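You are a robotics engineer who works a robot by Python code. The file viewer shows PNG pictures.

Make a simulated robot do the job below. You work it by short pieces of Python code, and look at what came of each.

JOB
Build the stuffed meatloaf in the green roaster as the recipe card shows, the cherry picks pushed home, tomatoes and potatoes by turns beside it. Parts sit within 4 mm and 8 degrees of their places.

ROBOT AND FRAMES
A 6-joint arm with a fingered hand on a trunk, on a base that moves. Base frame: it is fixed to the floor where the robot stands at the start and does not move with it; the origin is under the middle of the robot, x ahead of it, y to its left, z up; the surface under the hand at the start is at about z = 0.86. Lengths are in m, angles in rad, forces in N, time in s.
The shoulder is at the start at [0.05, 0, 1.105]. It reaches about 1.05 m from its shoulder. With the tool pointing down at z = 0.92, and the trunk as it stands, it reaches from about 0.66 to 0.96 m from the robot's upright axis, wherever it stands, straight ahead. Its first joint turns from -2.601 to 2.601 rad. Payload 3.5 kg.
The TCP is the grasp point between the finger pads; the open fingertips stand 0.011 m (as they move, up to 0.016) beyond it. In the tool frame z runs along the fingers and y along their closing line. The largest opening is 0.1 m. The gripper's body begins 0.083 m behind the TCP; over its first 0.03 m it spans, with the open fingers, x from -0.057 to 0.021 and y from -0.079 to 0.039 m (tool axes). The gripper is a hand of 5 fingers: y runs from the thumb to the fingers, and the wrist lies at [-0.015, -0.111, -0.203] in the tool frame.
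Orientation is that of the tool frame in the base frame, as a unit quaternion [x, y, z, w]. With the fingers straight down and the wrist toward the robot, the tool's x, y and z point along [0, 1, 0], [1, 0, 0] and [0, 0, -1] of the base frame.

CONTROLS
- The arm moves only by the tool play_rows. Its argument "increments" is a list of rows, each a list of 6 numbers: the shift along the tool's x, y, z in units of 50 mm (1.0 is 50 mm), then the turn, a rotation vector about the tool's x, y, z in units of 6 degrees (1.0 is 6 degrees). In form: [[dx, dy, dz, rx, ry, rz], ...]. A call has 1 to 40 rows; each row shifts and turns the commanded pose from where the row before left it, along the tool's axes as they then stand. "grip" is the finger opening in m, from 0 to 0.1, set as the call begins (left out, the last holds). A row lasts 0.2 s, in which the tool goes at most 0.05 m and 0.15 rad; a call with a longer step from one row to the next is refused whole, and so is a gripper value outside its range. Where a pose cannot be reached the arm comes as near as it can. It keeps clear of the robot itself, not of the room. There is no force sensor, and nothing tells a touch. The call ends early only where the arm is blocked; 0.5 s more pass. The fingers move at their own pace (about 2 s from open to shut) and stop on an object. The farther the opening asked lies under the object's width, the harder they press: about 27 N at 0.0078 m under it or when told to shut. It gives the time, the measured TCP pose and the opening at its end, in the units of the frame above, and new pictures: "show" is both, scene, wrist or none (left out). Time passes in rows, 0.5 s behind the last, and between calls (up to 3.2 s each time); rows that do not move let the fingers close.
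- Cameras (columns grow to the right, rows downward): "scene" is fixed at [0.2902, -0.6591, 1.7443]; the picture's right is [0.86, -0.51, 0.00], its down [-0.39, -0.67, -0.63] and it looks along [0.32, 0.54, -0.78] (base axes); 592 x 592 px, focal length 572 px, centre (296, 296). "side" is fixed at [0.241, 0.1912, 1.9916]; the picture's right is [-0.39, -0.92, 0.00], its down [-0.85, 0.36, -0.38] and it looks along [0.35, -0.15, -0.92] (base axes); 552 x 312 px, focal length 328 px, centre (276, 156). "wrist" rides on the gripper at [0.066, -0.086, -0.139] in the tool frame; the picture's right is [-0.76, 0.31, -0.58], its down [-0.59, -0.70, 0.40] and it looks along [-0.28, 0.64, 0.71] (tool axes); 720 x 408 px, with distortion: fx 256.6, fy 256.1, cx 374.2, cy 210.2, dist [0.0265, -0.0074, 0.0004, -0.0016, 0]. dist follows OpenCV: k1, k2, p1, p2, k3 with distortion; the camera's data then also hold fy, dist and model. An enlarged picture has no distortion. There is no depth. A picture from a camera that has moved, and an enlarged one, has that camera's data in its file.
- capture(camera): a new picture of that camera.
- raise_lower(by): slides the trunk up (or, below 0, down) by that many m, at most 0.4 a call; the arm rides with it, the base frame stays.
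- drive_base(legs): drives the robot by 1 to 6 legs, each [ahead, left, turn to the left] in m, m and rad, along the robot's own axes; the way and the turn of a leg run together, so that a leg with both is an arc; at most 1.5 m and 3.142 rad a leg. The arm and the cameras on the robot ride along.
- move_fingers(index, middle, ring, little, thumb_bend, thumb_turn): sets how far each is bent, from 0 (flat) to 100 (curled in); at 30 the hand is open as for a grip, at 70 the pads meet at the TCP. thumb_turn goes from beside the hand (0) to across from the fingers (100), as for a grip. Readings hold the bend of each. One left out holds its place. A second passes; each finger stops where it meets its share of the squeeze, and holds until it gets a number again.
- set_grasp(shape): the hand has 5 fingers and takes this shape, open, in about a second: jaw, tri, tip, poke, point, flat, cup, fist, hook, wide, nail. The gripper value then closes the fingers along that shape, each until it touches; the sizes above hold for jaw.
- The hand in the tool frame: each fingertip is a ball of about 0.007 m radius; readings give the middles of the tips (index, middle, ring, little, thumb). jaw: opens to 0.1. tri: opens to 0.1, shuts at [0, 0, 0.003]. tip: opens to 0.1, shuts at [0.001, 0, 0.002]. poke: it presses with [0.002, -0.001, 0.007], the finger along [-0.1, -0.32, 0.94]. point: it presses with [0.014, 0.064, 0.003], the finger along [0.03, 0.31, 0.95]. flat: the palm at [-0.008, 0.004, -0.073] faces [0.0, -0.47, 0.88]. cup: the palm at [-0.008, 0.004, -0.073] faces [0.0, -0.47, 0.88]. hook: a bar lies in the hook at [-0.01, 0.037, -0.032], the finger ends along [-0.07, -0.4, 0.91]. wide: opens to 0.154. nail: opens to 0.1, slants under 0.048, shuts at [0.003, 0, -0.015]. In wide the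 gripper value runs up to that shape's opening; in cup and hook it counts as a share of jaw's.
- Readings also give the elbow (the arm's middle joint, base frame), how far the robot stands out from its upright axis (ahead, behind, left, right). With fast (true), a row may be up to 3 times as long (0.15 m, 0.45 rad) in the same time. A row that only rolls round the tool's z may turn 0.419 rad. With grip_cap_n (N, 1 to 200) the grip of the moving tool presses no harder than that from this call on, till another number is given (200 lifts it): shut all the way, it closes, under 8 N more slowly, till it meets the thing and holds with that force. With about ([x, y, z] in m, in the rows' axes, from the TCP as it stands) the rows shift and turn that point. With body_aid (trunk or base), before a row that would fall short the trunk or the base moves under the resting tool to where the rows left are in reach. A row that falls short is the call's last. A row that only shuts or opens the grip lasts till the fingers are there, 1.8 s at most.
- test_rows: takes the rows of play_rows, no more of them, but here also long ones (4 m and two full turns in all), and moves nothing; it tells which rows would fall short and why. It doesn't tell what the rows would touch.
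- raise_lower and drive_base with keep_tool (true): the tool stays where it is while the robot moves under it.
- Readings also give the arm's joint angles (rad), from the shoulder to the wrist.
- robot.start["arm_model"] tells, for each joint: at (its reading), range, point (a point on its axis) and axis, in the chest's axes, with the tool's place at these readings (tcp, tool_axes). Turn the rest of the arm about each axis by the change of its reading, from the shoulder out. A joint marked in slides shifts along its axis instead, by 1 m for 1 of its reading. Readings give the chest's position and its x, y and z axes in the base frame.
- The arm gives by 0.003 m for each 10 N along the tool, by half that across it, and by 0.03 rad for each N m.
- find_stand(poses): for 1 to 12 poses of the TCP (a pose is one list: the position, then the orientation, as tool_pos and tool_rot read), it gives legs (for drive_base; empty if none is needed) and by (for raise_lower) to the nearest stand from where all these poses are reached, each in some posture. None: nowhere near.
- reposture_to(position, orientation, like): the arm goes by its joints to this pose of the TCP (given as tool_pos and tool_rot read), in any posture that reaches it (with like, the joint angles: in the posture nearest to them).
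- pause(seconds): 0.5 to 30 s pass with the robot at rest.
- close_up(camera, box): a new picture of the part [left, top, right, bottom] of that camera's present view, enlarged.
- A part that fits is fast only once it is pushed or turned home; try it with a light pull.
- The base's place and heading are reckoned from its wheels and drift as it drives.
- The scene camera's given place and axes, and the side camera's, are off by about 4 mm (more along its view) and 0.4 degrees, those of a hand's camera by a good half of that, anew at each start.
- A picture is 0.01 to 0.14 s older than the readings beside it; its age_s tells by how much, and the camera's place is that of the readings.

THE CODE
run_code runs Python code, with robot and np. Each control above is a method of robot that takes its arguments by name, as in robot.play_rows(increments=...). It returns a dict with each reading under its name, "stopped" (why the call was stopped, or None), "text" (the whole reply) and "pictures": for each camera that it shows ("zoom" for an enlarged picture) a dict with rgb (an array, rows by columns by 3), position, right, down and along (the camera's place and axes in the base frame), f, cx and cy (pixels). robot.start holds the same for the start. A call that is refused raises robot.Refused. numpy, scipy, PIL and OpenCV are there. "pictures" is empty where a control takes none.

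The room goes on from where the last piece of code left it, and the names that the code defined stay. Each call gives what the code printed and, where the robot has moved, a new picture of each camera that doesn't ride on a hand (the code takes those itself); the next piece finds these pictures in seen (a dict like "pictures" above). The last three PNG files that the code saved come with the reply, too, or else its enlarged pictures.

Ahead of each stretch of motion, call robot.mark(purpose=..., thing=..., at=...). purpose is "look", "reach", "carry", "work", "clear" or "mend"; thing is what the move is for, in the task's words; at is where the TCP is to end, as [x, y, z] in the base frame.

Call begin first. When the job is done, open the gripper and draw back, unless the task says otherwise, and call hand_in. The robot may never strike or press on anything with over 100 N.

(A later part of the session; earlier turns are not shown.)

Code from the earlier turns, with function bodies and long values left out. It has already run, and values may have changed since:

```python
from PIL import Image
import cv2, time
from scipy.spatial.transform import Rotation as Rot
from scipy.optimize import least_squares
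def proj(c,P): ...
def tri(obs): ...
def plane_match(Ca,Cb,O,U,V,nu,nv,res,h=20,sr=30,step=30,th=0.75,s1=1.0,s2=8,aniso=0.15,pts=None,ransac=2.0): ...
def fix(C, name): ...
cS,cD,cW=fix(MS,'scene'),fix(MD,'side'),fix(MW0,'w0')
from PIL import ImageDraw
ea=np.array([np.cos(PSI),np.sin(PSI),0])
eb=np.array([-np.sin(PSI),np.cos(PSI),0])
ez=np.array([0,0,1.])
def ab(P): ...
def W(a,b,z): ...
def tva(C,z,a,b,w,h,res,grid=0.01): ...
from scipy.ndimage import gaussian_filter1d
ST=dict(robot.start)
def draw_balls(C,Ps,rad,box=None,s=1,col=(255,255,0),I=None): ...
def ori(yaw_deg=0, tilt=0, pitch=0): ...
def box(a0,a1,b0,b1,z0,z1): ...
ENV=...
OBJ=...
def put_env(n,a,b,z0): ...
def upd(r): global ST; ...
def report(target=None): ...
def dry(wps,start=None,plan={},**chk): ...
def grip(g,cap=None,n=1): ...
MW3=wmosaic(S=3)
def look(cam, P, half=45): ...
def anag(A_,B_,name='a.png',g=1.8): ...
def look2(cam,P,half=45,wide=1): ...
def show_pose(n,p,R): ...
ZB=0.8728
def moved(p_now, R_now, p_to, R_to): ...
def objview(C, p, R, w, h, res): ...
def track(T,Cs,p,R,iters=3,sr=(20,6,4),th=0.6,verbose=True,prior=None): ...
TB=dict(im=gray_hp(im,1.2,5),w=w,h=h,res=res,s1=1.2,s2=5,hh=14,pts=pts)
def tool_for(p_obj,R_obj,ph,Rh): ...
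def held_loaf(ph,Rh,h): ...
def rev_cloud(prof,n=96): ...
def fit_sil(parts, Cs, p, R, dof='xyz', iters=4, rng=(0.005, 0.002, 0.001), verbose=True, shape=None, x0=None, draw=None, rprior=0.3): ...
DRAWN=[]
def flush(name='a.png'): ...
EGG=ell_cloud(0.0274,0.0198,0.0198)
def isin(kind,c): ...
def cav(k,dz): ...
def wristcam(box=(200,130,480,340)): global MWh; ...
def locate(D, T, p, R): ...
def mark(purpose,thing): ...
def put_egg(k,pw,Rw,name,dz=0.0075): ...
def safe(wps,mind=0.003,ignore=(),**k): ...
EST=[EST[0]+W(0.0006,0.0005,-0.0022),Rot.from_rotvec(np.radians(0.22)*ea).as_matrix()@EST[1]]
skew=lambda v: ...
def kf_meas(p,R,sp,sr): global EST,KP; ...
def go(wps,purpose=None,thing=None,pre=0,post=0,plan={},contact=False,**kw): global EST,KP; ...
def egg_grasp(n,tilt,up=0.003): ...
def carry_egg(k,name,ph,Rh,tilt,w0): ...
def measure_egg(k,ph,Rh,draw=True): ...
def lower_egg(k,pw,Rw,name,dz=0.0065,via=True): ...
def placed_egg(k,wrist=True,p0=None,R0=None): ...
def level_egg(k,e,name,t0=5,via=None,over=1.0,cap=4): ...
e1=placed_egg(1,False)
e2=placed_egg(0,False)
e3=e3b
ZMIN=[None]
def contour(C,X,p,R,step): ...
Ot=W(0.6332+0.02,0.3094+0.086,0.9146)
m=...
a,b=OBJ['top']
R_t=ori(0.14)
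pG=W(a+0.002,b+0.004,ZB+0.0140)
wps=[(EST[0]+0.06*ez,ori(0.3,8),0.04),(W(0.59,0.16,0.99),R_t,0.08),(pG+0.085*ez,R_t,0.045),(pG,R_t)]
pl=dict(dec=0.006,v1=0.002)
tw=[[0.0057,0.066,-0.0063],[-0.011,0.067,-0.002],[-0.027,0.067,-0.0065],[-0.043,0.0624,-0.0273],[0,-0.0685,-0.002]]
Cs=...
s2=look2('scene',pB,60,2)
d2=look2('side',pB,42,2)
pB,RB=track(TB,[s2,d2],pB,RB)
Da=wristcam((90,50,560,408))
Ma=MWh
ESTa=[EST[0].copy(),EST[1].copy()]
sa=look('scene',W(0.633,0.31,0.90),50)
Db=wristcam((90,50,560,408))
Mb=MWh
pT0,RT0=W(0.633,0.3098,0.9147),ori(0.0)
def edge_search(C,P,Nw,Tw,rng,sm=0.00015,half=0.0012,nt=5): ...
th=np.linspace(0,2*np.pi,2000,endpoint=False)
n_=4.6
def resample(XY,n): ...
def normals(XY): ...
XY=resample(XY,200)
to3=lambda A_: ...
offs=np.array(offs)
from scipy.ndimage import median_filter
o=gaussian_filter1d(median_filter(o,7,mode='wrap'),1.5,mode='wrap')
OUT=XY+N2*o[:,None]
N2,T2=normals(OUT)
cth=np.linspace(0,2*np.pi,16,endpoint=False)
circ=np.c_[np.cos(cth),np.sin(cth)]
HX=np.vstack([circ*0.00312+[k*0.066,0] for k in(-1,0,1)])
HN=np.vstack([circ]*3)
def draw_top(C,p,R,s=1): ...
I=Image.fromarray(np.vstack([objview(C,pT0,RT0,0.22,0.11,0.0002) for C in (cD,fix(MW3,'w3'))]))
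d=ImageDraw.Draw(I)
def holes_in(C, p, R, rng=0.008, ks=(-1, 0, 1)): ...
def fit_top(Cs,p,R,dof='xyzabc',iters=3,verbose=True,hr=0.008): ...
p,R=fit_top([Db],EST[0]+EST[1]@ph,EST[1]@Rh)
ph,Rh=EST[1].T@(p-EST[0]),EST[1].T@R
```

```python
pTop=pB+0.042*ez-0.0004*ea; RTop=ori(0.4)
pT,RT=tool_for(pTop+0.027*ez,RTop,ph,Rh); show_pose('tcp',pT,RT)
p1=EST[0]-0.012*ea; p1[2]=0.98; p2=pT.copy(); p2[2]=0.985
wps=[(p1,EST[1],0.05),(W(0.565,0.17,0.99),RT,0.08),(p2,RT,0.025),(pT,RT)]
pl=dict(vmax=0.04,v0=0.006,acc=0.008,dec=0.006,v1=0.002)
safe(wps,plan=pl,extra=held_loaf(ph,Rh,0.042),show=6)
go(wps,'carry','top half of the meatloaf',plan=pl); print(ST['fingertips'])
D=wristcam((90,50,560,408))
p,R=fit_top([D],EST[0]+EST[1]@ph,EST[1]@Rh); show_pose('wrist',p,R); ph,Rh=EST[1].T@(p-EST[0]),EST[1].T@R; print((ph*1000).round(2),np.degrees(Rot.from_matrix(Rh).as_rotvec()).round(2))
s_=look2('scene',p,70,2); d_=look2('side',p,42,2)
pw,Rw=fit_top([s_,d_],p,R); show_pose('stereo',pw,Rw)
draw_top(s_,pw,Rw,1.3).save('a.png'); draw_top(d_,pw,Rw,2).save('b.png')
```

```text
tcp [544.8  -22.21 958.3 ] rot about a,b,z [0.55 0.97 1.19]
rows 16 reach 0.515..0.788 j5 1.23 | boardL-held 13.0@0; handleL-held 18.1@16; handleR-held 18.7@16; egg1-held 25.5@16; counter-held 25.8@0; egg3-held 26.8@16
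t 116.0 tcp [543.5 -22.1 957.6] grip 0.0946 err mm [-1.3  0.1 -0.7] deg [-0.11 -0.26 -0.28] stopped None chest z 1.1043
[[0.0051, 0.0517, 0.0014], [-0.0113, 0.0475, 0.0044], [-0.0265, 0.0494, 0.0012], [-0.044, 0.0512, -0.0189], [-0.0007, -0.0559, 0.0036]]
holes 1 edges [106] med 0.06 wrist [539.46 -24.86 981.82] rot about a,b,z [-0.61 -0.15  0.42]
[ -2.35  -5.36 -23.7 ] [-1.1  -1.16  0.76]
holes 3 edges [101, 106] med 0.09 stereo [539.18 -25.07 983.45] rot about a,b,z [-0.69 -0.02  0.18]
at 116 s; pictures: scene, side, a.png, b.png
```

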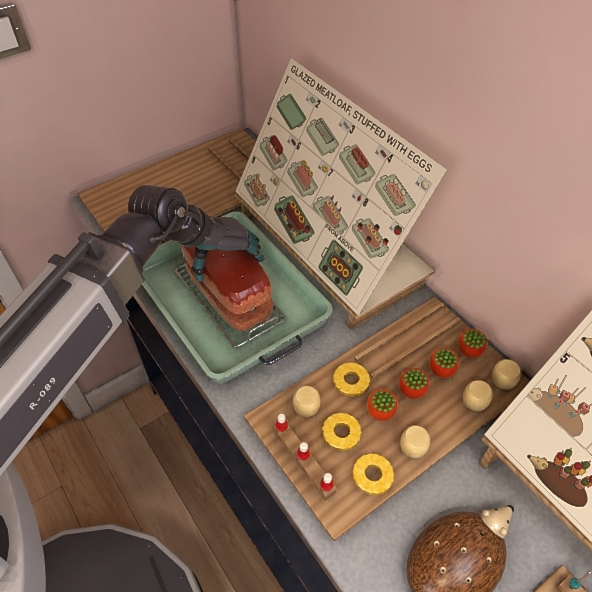

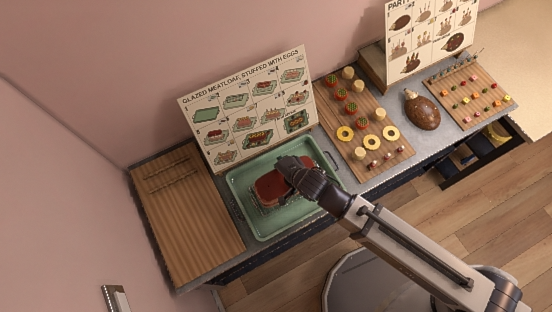

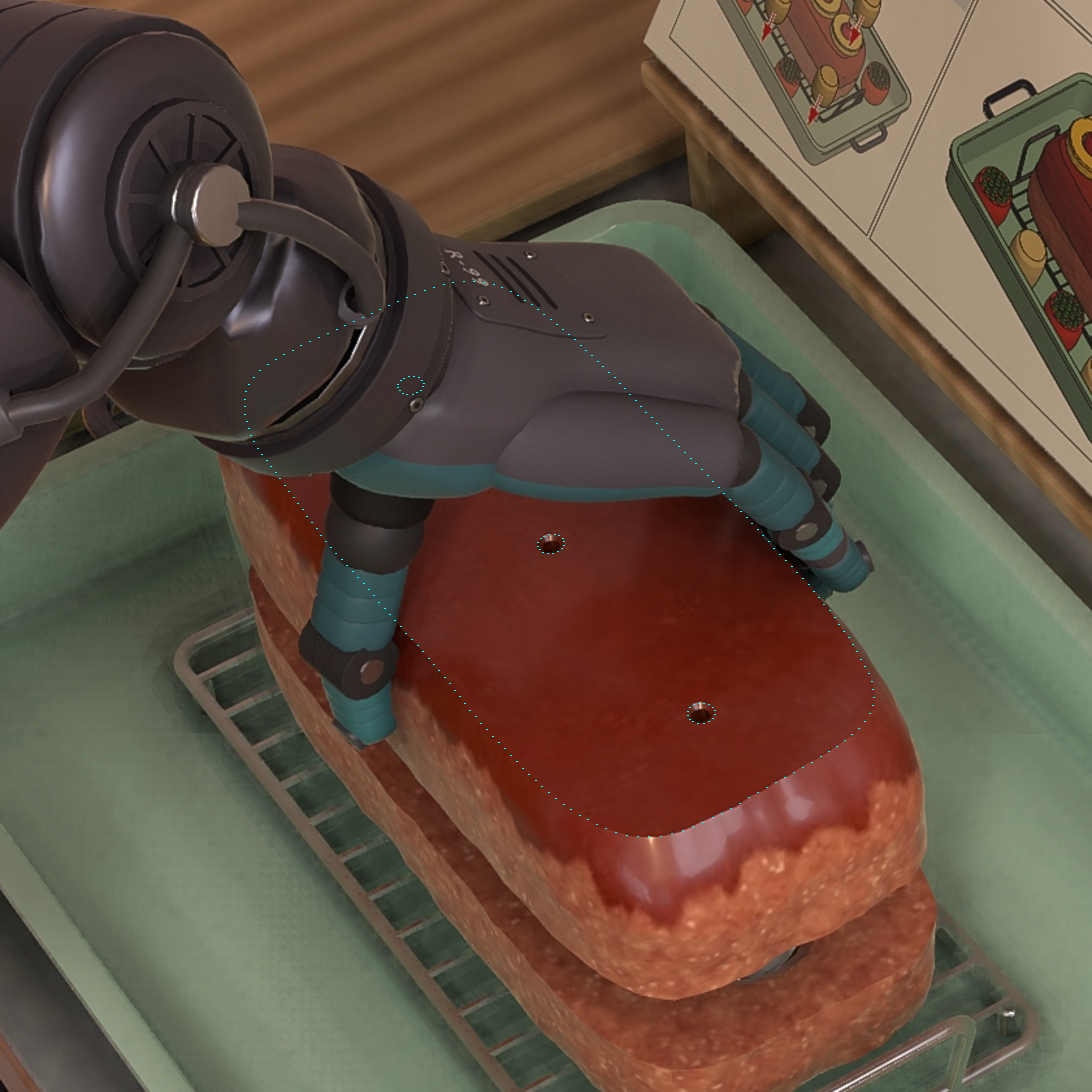

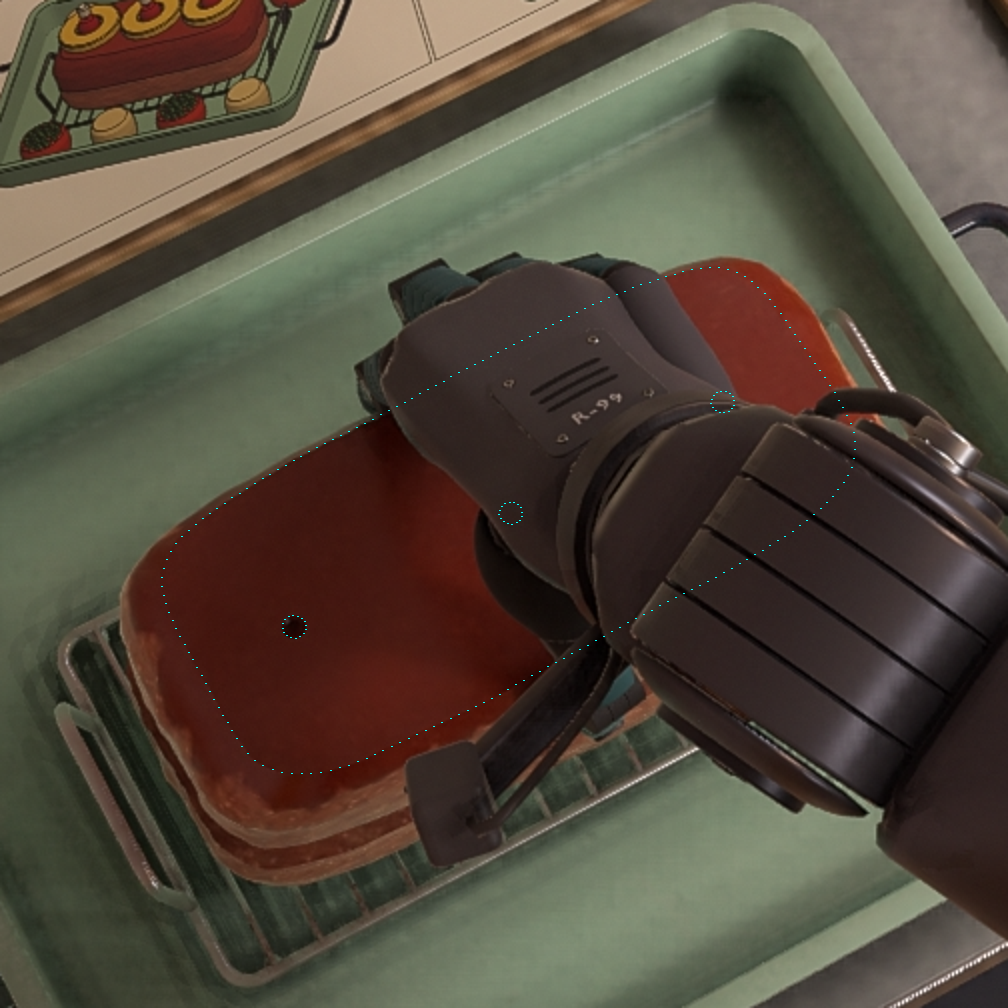

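```python
pT,RT=moved(pw,Rw,pTop-0.0008*ez,RTop)
go([(pT+0.02*ez,RT,0.004),(pT,RT)],'carry','top half of the meatloaf',plan=dict(vmax=0.006,v0=0.004,acc=0.003,dec=0.0012,v1=0.0015),contact=True); print(ST['fingertips'])
s_=look2('scene',pTop,70,2); d_=look2('side',pTop,42,2)
pw,Rw=fit_top([s_,d_],pTop,RTop); show_pose('stereo',pw,Rw)
draw_top(s_,pw,Rw,1.3).save('a.png')
```

```text
t 117.7 tcp [545.  -21.6 930.9] grip 0.0948 err mm [-0.2  0.2  1.4] deg [-0.07 -0.06 -0.08] stopped None chest z 1.1043
[[0.0051, 0.0517, 0.0014], [-0.0113, 0.0475, 0.0044], [-0.0264, 0.0477, 0.0011], [-0.0424, 0.055, -0.0219], [-0.0007, -0.0559, 0.0036]]
holes 3 edges [101, 97] med 0.08 stereo [539.93 -25.64 955.94] rot about a,b,z [0.07 0.24 0.54]
at 118 s; pictures: scene, side, a.png
```

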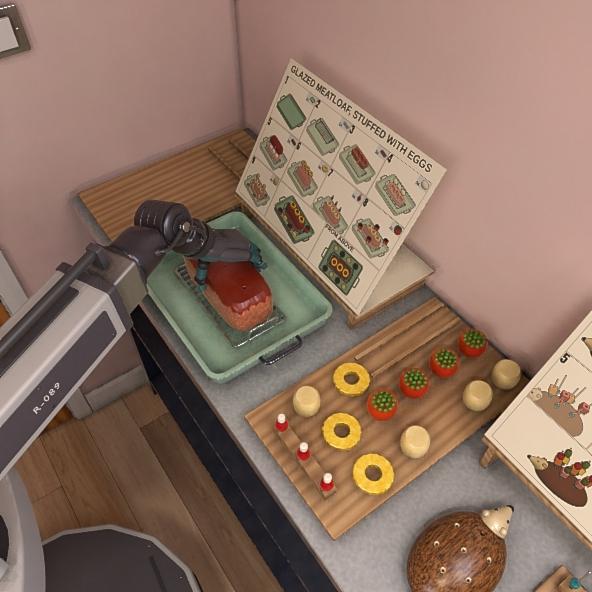

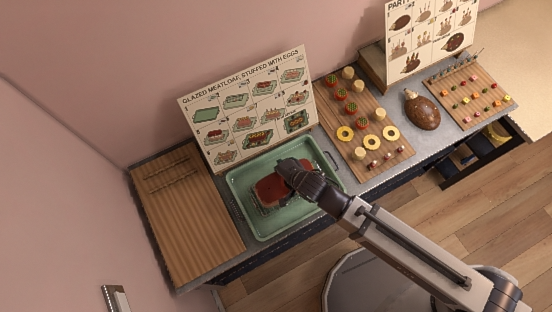

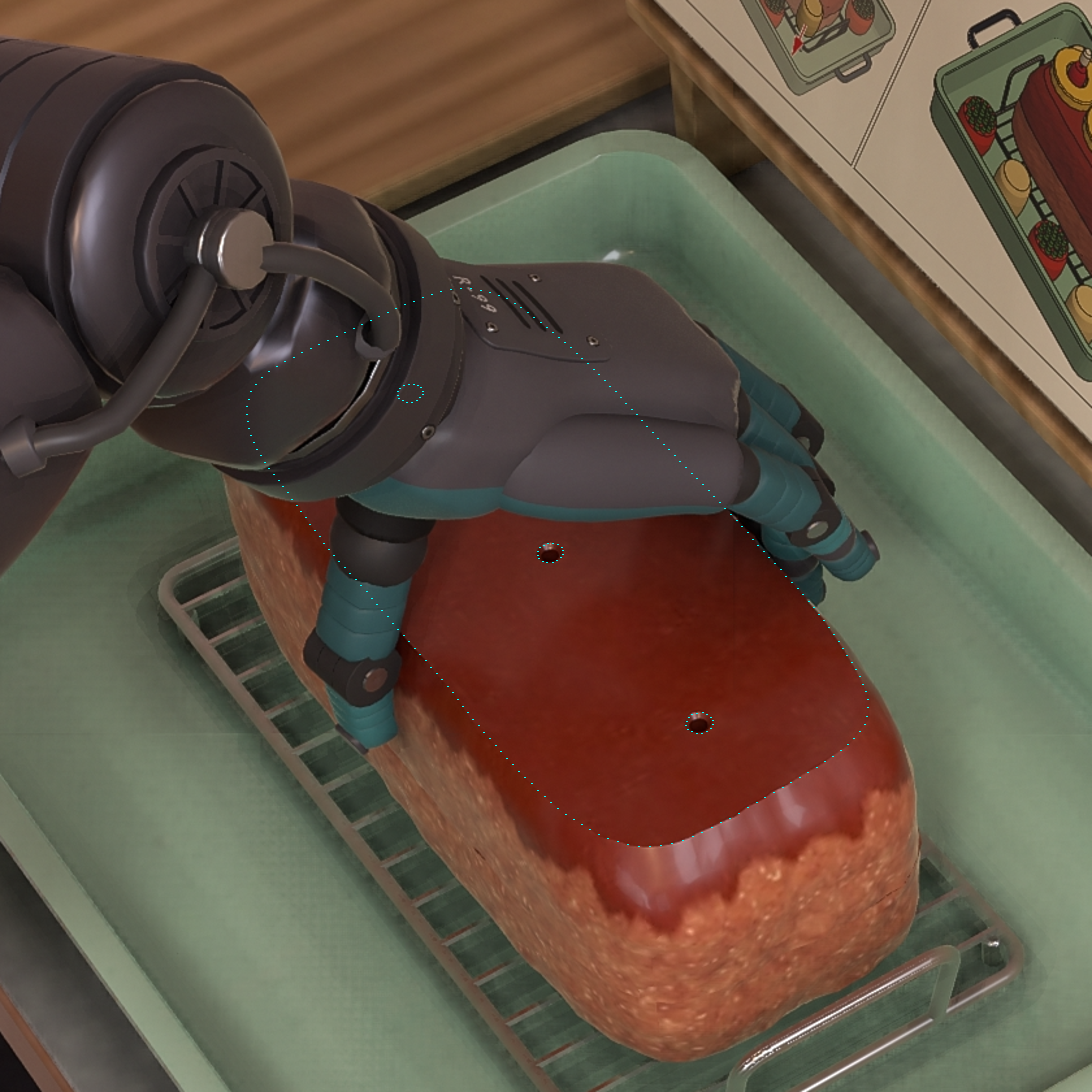

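```python
mark('clear','top half of the meatloaf'); grip(0.12)
put_env('top',0.540,-0.0255,0.9138)
for n in ('egg1','egg2','egg3'): ENV.pop(n,None)
ENV.pop('rails'); ENV['railL']=box(0.643,0.858,-0.2957,-0.2877,0.87,0.879); ENV['railR']=box(0.643,0.858,-0.340,-0.332,0.87,0.879)
RING=rev_cloud([(0.031,0.0),(0.032,0.001),(0.032,0.009),(0.031,0.010)])*[1,1,-1]   # z down, origin at the underside
RG_={}
for n in ('ring1','ring2','ring3'):
    p,R=fit_sil([(RING,'ring')],[cS,cD],W(*OBJ[n],ZB),ori(0),'xyz',x0=[1,1,1],draw=True); show_pose(n,p,R); RG_[n]=p
flush('b.png')
R1=ori(6,3); p1=W(*OBJ['ring1'],ZB+0.07)
wps=[(EST[0]+0.075*ez,EST[1],0.045),(W(0.60,-0.22,1.0),R1,0.06),(p1+0.003*eb,R1)]
safe(wps,ignore=('top','bottom'),show=5)
go(wps,'reach','pineapple ring 1')
upd(robot.set_grasp(shape='tri')); report(tuple(EST)); print(ST['fingertips'],ST['bend'])
s_=look2('scene',pTop,70,2); d_=look2('side',pTop,42,2)
pTop,RTop=fit_top([s_,d_],pw,Rw); show_pose('top',pTop,RTop)
D=wristcam((120,80,560,408)); draw_balls(D,EST[0]+np.array(ST['fingertips'])@EST[1].T,[0.007]*4+[0.0085]).save('a.png')
Image.fromarray(look('scene',EST[0]+0.04*ez,60)['rgb']).resize((1000,1000),Image.BICUBIC).save('c.png')
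```

```text
t 119.4 tcp [544.5 -22.1 930. ] grip 0.1209 err mm [-0.7 -0.4  0.5] deg [-0.14  0.03 -0.08] stopped None chest z 1.1043
  tips [[6.0, 66.2, -6.1], [-11.7, 67.1, -2.2], [-27.9, 67.7, -5.6], [-44.0, 64.9, -28.4], [0.5, -68.6, -2.0]] [24.0, 25.0, 24.0, 17.0, 0.0, 100.0]
n [158, 144] med 0.20 [ 1.003  1.001 -0.085] ring1 [ 611.64 -320.09  882.29] rot about a,b,z [0. 0. 0.]
n [161, 153] med 0.22 [ 1.004  0.995 -0.101] ring2 [ 535.96 -388.35  882.24] rot about a,b,z [0. 0. 0.]
n [166, 147] med 0.20 [ 1.002  0.998 -0.068] ring3 [ 531.31 -473.32  881.84] rot about a,b,z [0. 0. 0.]
rows 12 reach 0.511..0.527 j5 1.18 | top-thumb -1.5@0; bottom-thumb 16.1@0; pot1-thumb 26.8@12; card-index 32.6@9; tom2-ring 41.8@12
t 122.3 tcp [ 611.2 -316.4  942.8] grip 0.1209 err mm [-0.5  1.1 -0. ] deg [-0.01 -0.11 -0.04] stopped None chest z 1.1048
t 123.2 tcp [ 611.2 -316.3  943. ] grip 0.1002 err mm [-0.3  0.9  0.2] deg [-0.09 -0.19 -0.03] stopped None chest z 1.1048
[[0.009, 0.0558, 0.0004], [-0.0078, 0.057, 0.0034], [-0.0237, -0.0141, -0.0338], [-0.0347, -0.0128, -0.0421], [0.0017, -0.0578, 0.0027]] [31.0, 30.0, 90.0, 91.0, 24.0, 98.0]
holes 6 edges [199, 195] med 0.09 top [539.96 -25.69 955.85] rot about a,b,z [-0.04  0.09  0.5 ]
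at 123 s; pictures: scene, side, b.png, a.png, c.png
```

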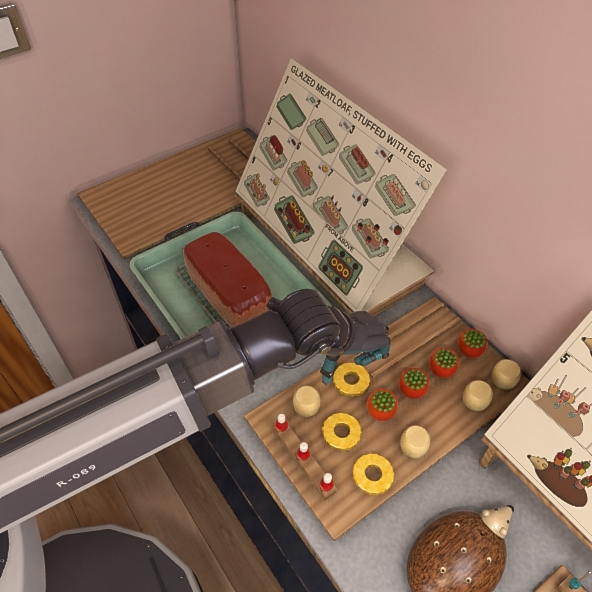

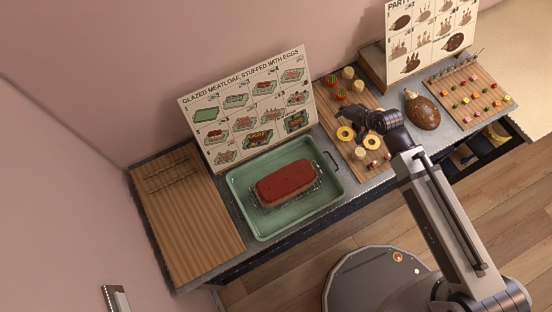

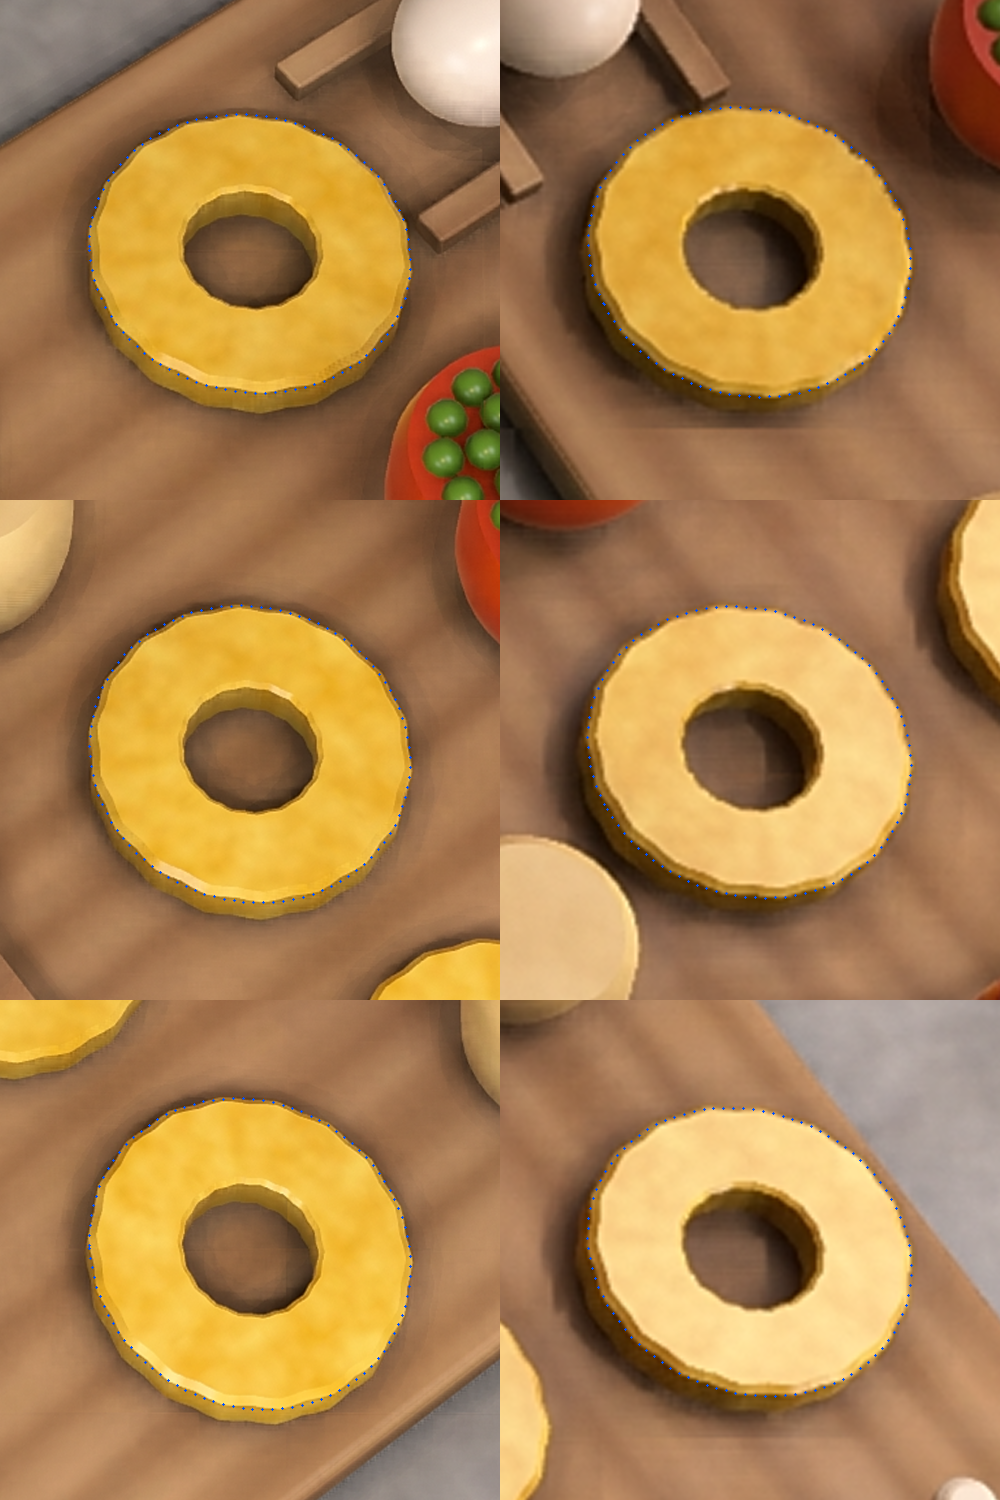

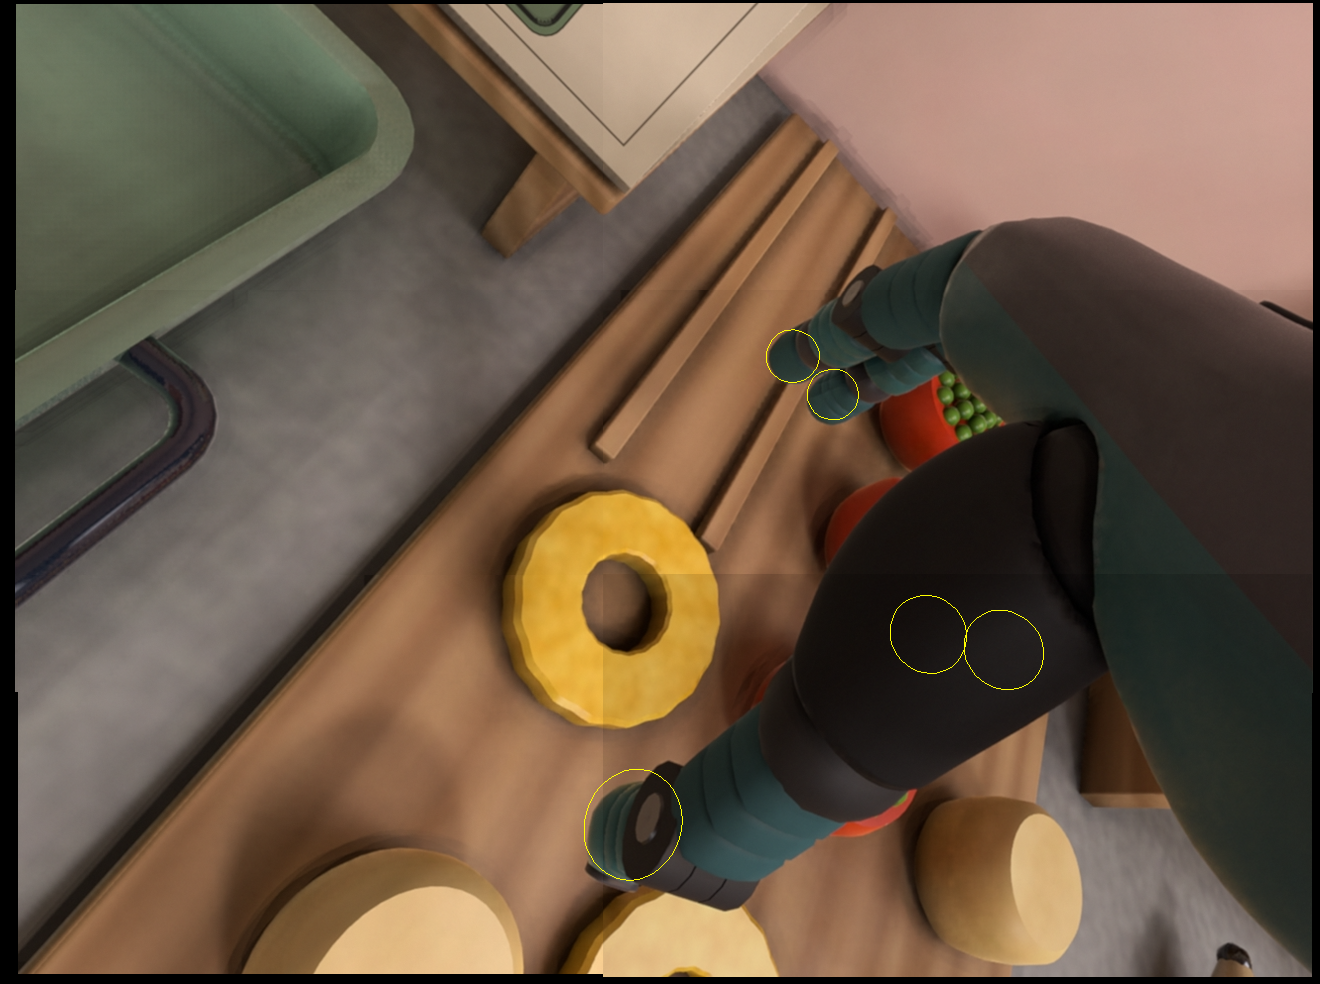

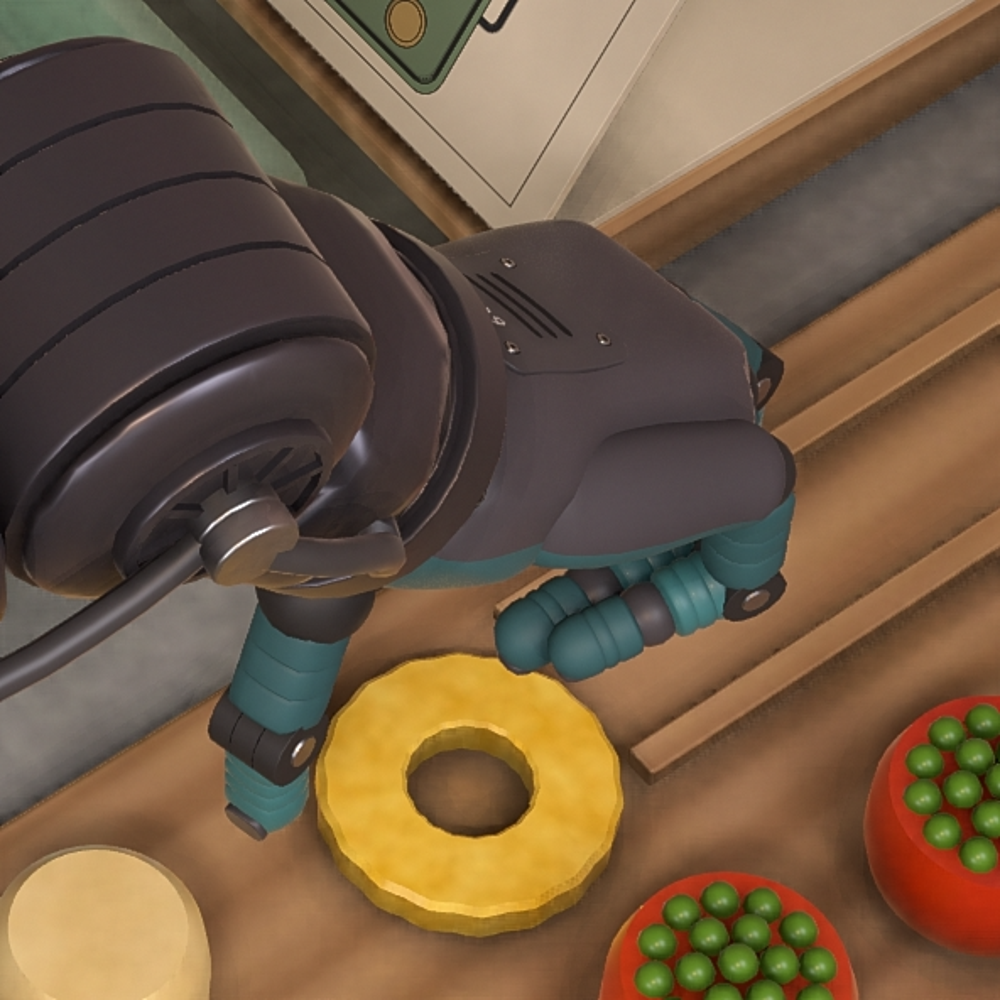

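```python
def tips_tri(g):
    y=g/2+0.007
    return [[0.009,y,0.0025],[-0.008,y,0.0037],[-0.0237,-0.0141,-0.0338],[-0.0347,-0.0128,-0.0421],[0.0015,-y-0.001,0.0027]]
def fit_ring(Cs,p,R,dof='xy',iters=3,verbose=True,draw=False):
    # p: middle of the ring's top face
    th=np.linspace(0,2*np.pi,80,endpoint=False); U=np.c_[np.cos(th),np.sin(th),0*th]; Tn=np.c_[-np.sin(th),np.cos(th),0*th]
    idx=['xyzabc'.index(c) for c in dof]
    for it in range(iters):
        Eo=[];cnt=[]; rg=(0.004,0.002,0.0012)[min(it,2)]
        for C in Cs:
            n_=0
            for r0,sg,dz in ((0.0321,1,0.0008),(0.0129,-1,0.0008)):
                X=U*r0+[0,0,dz]; P=p+X@R.T; Nw=U@R.T*sg; Tw=Tn@R.T
                # only where this edge is the outline, seen against what lies behind or below
                v=P-C['position']; v/=np.linalg.norm(v,axis=1)[:,None]; far=(v*Nw).sum(1)>-0.02
                ss,pr=edge_search(C,P,Nw,Tw,rg,half=0.0006,nt=3)
                y=gaussian_filter1d(pr[...,1]-pr[...,2],3,axis=1); g=-gaussian_filter1d(y,3,axis=1,order=1)
                yel=isin('ring',pr); ins=np.roll(yel,14,1); j=(g*ins*(np.abs(ss)<rg)).argmax(1); i=np.arange(len(j))
                out=pr[i,np.minimum(j+14,len(ss)-1)]; hand=(out[:,2]>0.8*out[:,0])&(out[:,0]<90)
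                good=far&(g[i,j]>0.8)&ins[i,j]&~hand
                Q=P+Nw*ss[j][:,None]; n=np.cross(Tw,Q-C['position']); n/=np.linalg.norm(n,axis=1)[:,None]; Eo.append((X[good],Q[good],n[good])); n_+=int(good.sum())
            cnt.append(n_)
        def pose(x):
            d=np.zeros(6); d[idx]=x; return p+W(*d[:3]),Rot.from_rotvec(W(*d[3:])).as_matrix()@R,d
        def f(x):
            pp,RR,d=pose(x); return np.concatenate([((pp+X@RR.T-Q)*n).sum(1)*1000 for X,Q,n in Eo]+[d[3:]*3,d[:3]*20])
        s=least_squares(f,np.zeros(len(idx)),loss='soft_l1',f_scale=0.3,x_scale=[0.001 if i<3 else 0.01 for i in idx]); p,R,_=pose(s.x)
    if verbose: print('n',cnt,'med %.2f'%np.median(np.abs(s.fun)),end=' ')
    if draw:
        tiles=[]
        for C in Cs:
            I=Image.fromarray(objview(C,p+R[:,2]*0.0008,R,0.1,0.1,0.0002)); d=ImageDraw.Draw(I)
            for r0 in (0.0321,0.0129):
                for x,y,_ in U*r0: d.ellipse([250+x/0.0002-1,250+y/0.0002-1,250+x/0.0002+1,250+y/0.0002+1],fill=(0,80,255))
            tiles.append(np.array(I))
        DRAWN.append(np.hstack(tiles))
    return p,R
for n in RG_:
    p,R=fit_ring([cS,cD],W(*ab(RG_[n])[:2],0.8828),ori(0),'xyz'); show_pose(n,p,R); RG_[n]=p
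pw_,_=fit_ring([D],RG_['ring1'],ori(0),'xy'); show_pose('wrist',pw_,ori(0))
def ring_grasp(p,yaw,tilt=3):
    R=ori(yaw,tilt); q=p.copy(); q[2]=ZB+0.0106; return q-R[:,0]*0.0007+R[:,1]*0.0005,R
pG,RG=ring_grasp((RG_['ring1']+pw_)/2,7.8)
dry([(pG,RG)],tips=tips_tri(0.074),show=6)
go([(pG+0.03*ez,RG,0.01),(pG,RG)],'reach','pineapple ring 1',grip=0.074,plan=dict(vmax=0.016,acc=0.006,dec=0.003,v1=0.0015)); print(ST['fingertips'])
grip(0.052,12)
Da=wristcam((130,130,480,408)); Ma=MWh
p,R=fit_ring([Da],RG_['ring1'],ori(0),'xy',draw=True); show_pose('ring',p,R); print(EST[1].T@(p-EST[0])*1000); flush()
Image.fromarray(Da['rgb']).save('b.png')
```

```text
n [82, 84] med 0.14 ring1 [ 611.63 -320.16  882.19] rot about a,b,z [0. 0. 0.]
n [83, 84] med 0.14 ring2 [ 536.01 -388.51  882.29] rot about a,b,z [0. 0. 0.]
n [84, 83] med 0.14 ring3 [ 531.34 -473.47  882.32] rot about a,b,z [0. 0. 0.]
n [87] med 0.10 wrist [ 611.74 -319.05  882.19] rot about a,b,z [0. 0. 0.]
rows 4 reach 0.527..0.528 j5 1.01 | boardR-thumb -0.6@4; railR-middle 2.7@4; railL-index 2.9@4; ring1-thumb 3.9@4; counter-thumb 12.2@4; tom1-little 13.5@4
t 125.8 tcp [ 614.7 -320.3  883.8] grip 0.0742 err mm [ 2.4 -0.1  0.4] deg [-0.18  0.09 -0.22] stopped None chest z 1.1048
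[[0.0089, 0.044, 0.0031], [-0.0075, 0.0438, 0.0024], [-0.0232, -0.0168, -0.0404], [-0.0334, -0.017, -0.0475], [0.0001, -0.0444, 0.0024]]
t 126.9 tcp [ 611.7 -321.7  884.5] grip 0.0586 err mm [-1.2 -1.4  0.9] deg [-0.09  0.17 -0.24] stopped None chest z 1.1048
  tips [[7.8, 35.1, 3.7], [-7.7, 34.3, 4.0], [-22.9, -18.5, -44.4], [-33.5, -16.8, -51.7], [-0.2, -37.1, 2.7]] [47.0, 48.0, 95.0, 98.0, 46.0, 100.0]
n [60] med 0.09 ring [ 610.86 -319.34  882.19] rot about a,b,z [0. 0. 0.]
[ 1.26918968 -1.96746924  1.30404293]
at 127 s; pictures: scene, side, a.png, b.png
```

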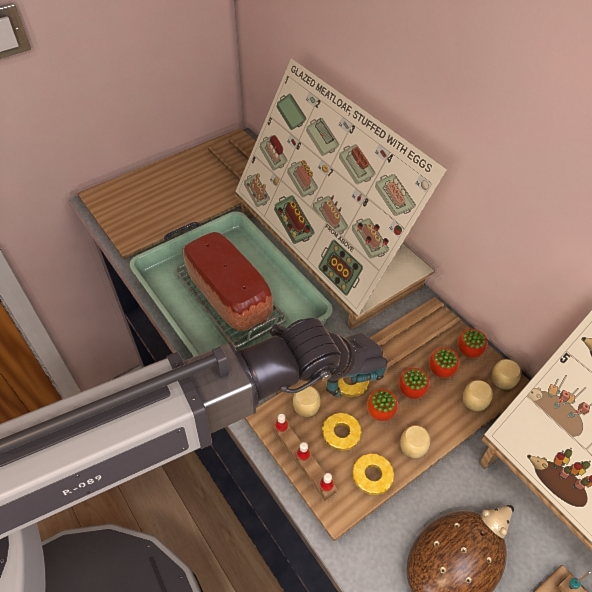

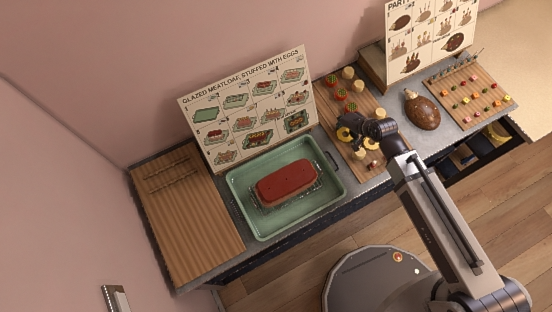

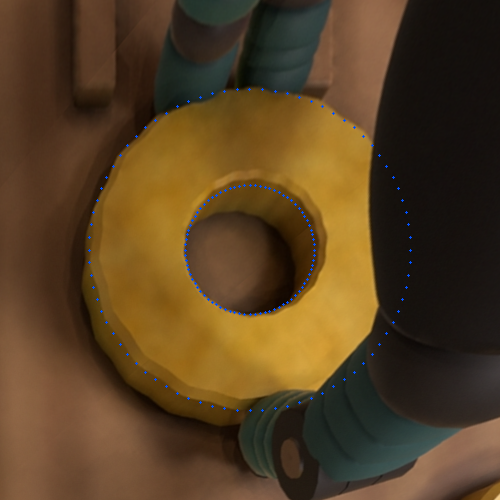

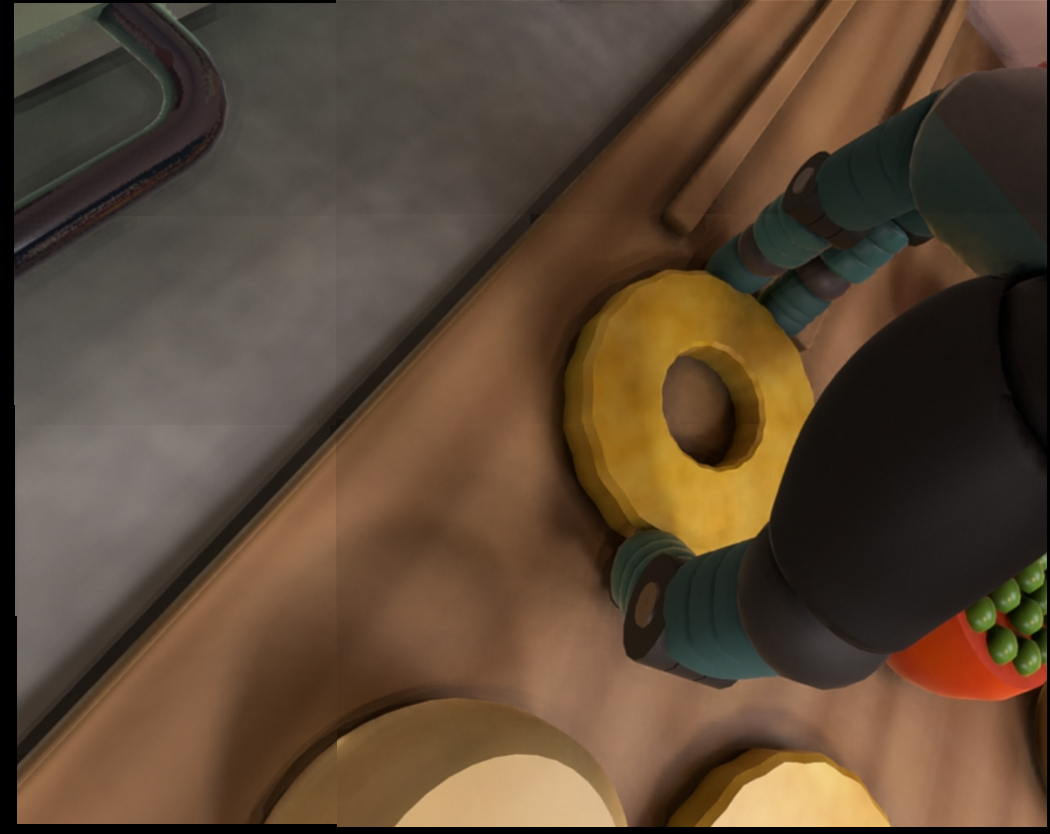

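```python
import inspect
a=robot.capture(camera='scene'); b=robot.capture(camera='side')
Image.fromarray(np.asarray(a['pictures']['scene']['rgb'])).resize((1184,1184),Image.LANCZOS).save('a.png')
Image.fromarray(np.asarray(b['pictures']['side']['rgb'])).resize((1104,624),Image.LANCZOS).save('b.png')
print(p,R, RG_)
```

```text
[ 0.63705496 -0.26321982  0.88218904] [[-0.08976347  0.99596311  0.        ]
 [ 0.99596311  0.08976347  0.        ]
 [ 0.          0.         -1.        ]] {'ring1': array([ 0.63790073, -0.26396805,  0.88218904]), 'ring2': array([ 0.56871579, -0.33883278,  0.88229301]), 'ring3': array([ 0.5716987 , -0.42386005,  0.88232351])}
at 127 s; pictures: a.png, b.png
```

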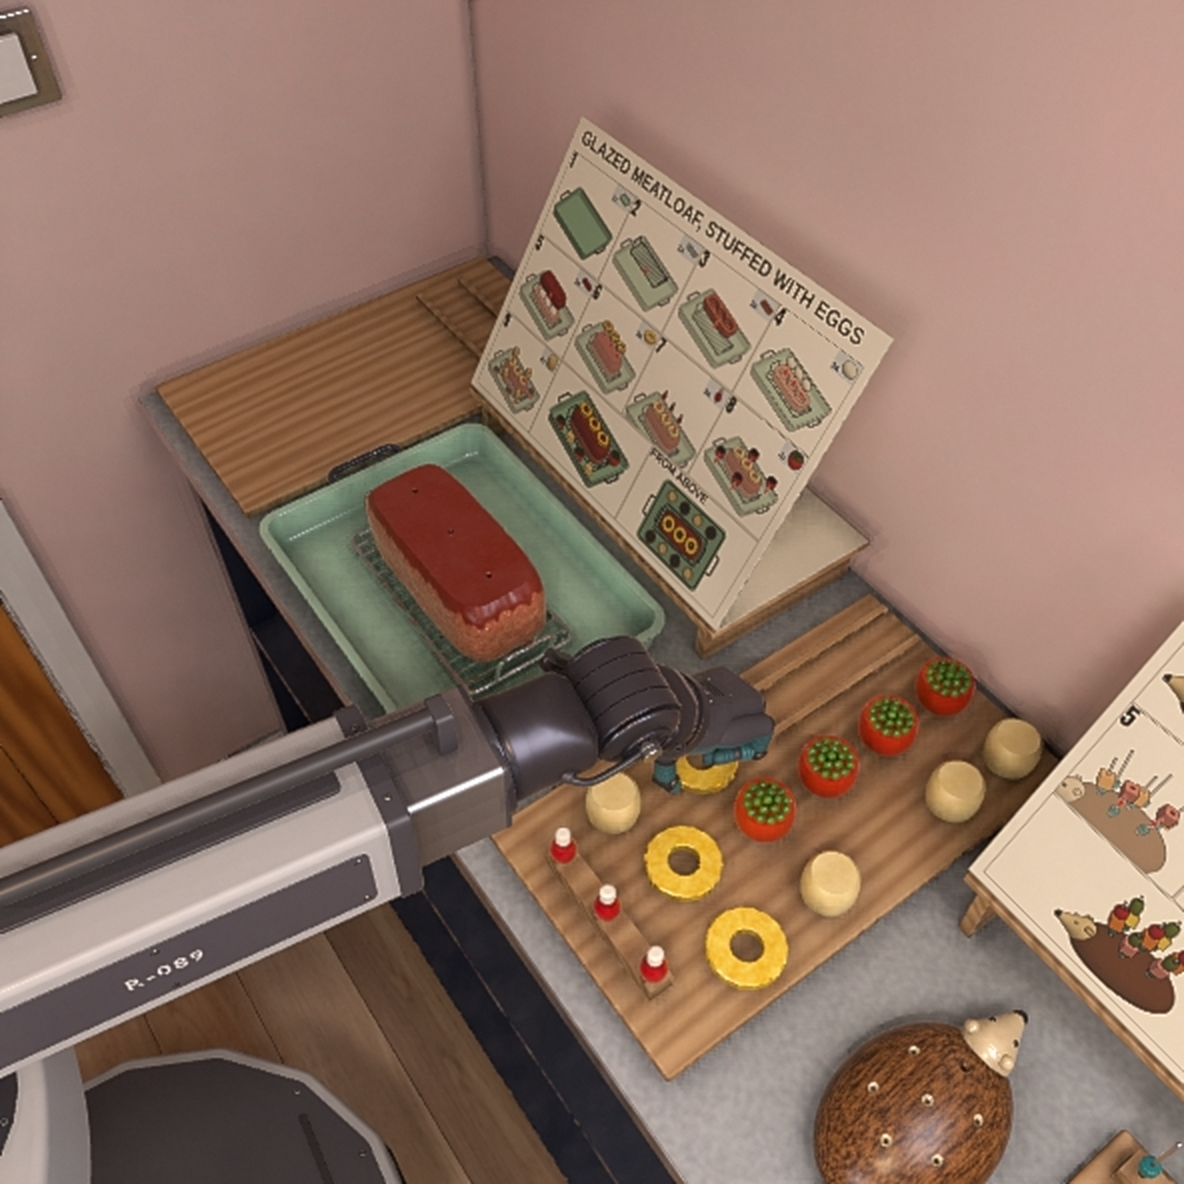

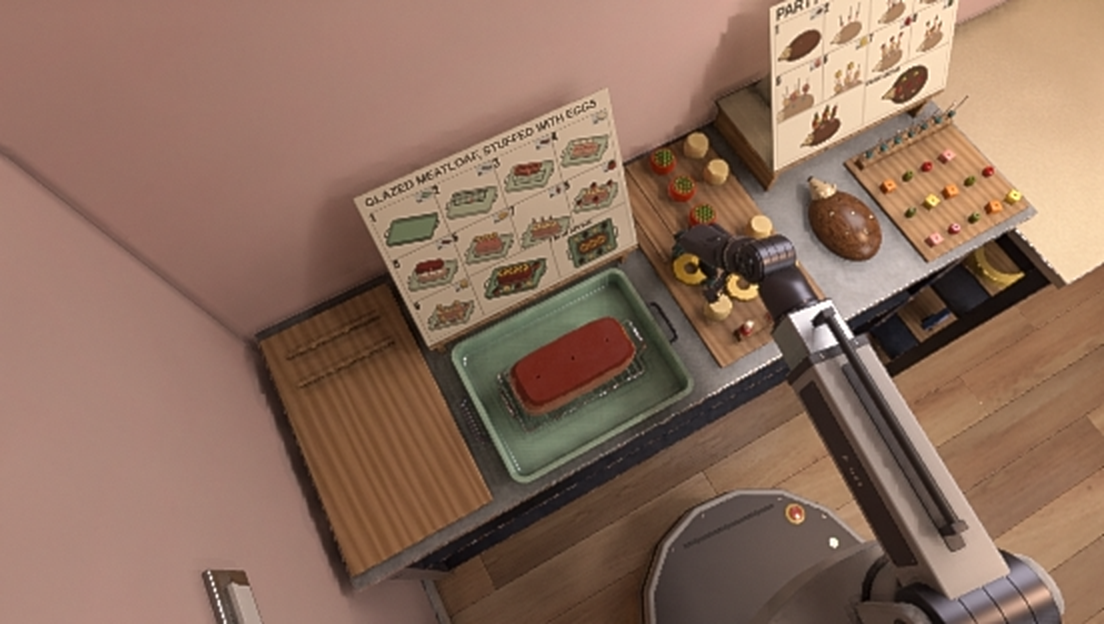

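```python
ENV.pop('ring1',None)
ph=EST[1].T@(p-EST[0]); Rh=EST[1].T@R
print(ph*1000, ab(pTop)*1000, RTop)
HOLE={k:pTop+RTop[:,0]*k*0.066 for k in (1,0,-1)}
print({k:(ab(v)*1000).round(1) for k,v in HOLE.items()})
```

```text
[ 1.26918968 -1.96746924  1.30404293] [539.95922723 -25.68890095 955.84675214] [[-9.83979876e-02  9.95145968e-01 -1.52936074e-03]
 [ 9.95146894e-01  9.83967609e-02 -8.57852496e-04]
 [-7.03204309e-04 -1.60634955e-03 -9.99998463e-01]]
{1: array([539.4,  40.3, 955.8]), 0: array([540. , -25.7, 955.8]), -1: array([540.5, -91.7, 955.9])}
at 127 s; pictures: none, as the robot has not moved
```

```python
p0,R0=EST
Rp=ori(-3,3)
ptgt=HOLE[1]+ez*(0.0095+0.018)
pt=ptgt-Rp@ph
mark_at=pt
go([(p0+ez*0.02,R0)],'carry','pineapple ring 1',plan=dict(vmax=0.012,v0=0.002,v1=0.008,acc=0.003))
report(tuple(EST)); print(np.round(np.array(ST['fingertips'])*1000,1).tolist())
Db=wristcam(); Mb=MWh
anag(Ma,Mb,'a.png')
pp=EST[0]+EST[1]@ph; RR=EST[1]@Rh
Cs=[look('scene',pp,30),look('side',pp,25)]
p,R=fit_ring(Cs,pp,RR,'xyzab',draw=True); print((ab(p)*1000).round(1), (ab(pp)*1000).round(1), np.degrees(ab(R[:,2]))); flush('b.png')
```

```text
t 128.1 tcp [ 612.9 -321.4  904. ] grip 0.0540 err mm [-0.1 -1.1  0.4] deg [-0.09 -0.16 -0.39] stopped None chest z 1.1048
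t 128.1 tcp [ 612.9 -321.4  904. ] grip 0.0540 err mm [-0.1 -0.9  0.3] deg [-0.08 -0.15 -0.38] stopped None chest z 1.1048
[[7.8, 35.1, 3.7], [-8.8, 34.7, 4.3], [-22.9, -20.1, -55.5], [-32.5, -17.2, -63.0], [-0.2, -37.1, 2.7]]
Traceback (most recent call last):
  File "code72", line 9, in <module>
    anag(Ma,Mb,'a.png')
    ~~~~^^^^^^^^^^^^^^^
  File "code28", line 6, in anag
    Image.fromarray(np.clip(np.dstack([g4,g5,g5]).astype(float)*g,0,255).astype(np.uint8)).save(name)
                            ~~~~~~~~~^^^^^^^^^^^^
ValueError: all the input array dimensions except for the concatenation axis must match exactly, but along dimension 0, the array at index 0 has size 834 and the array at index 1 has size 630
at 128 s; pictures: scene, side, 683_zoom.png, 684_zoom.png, 685_zoom.png
```

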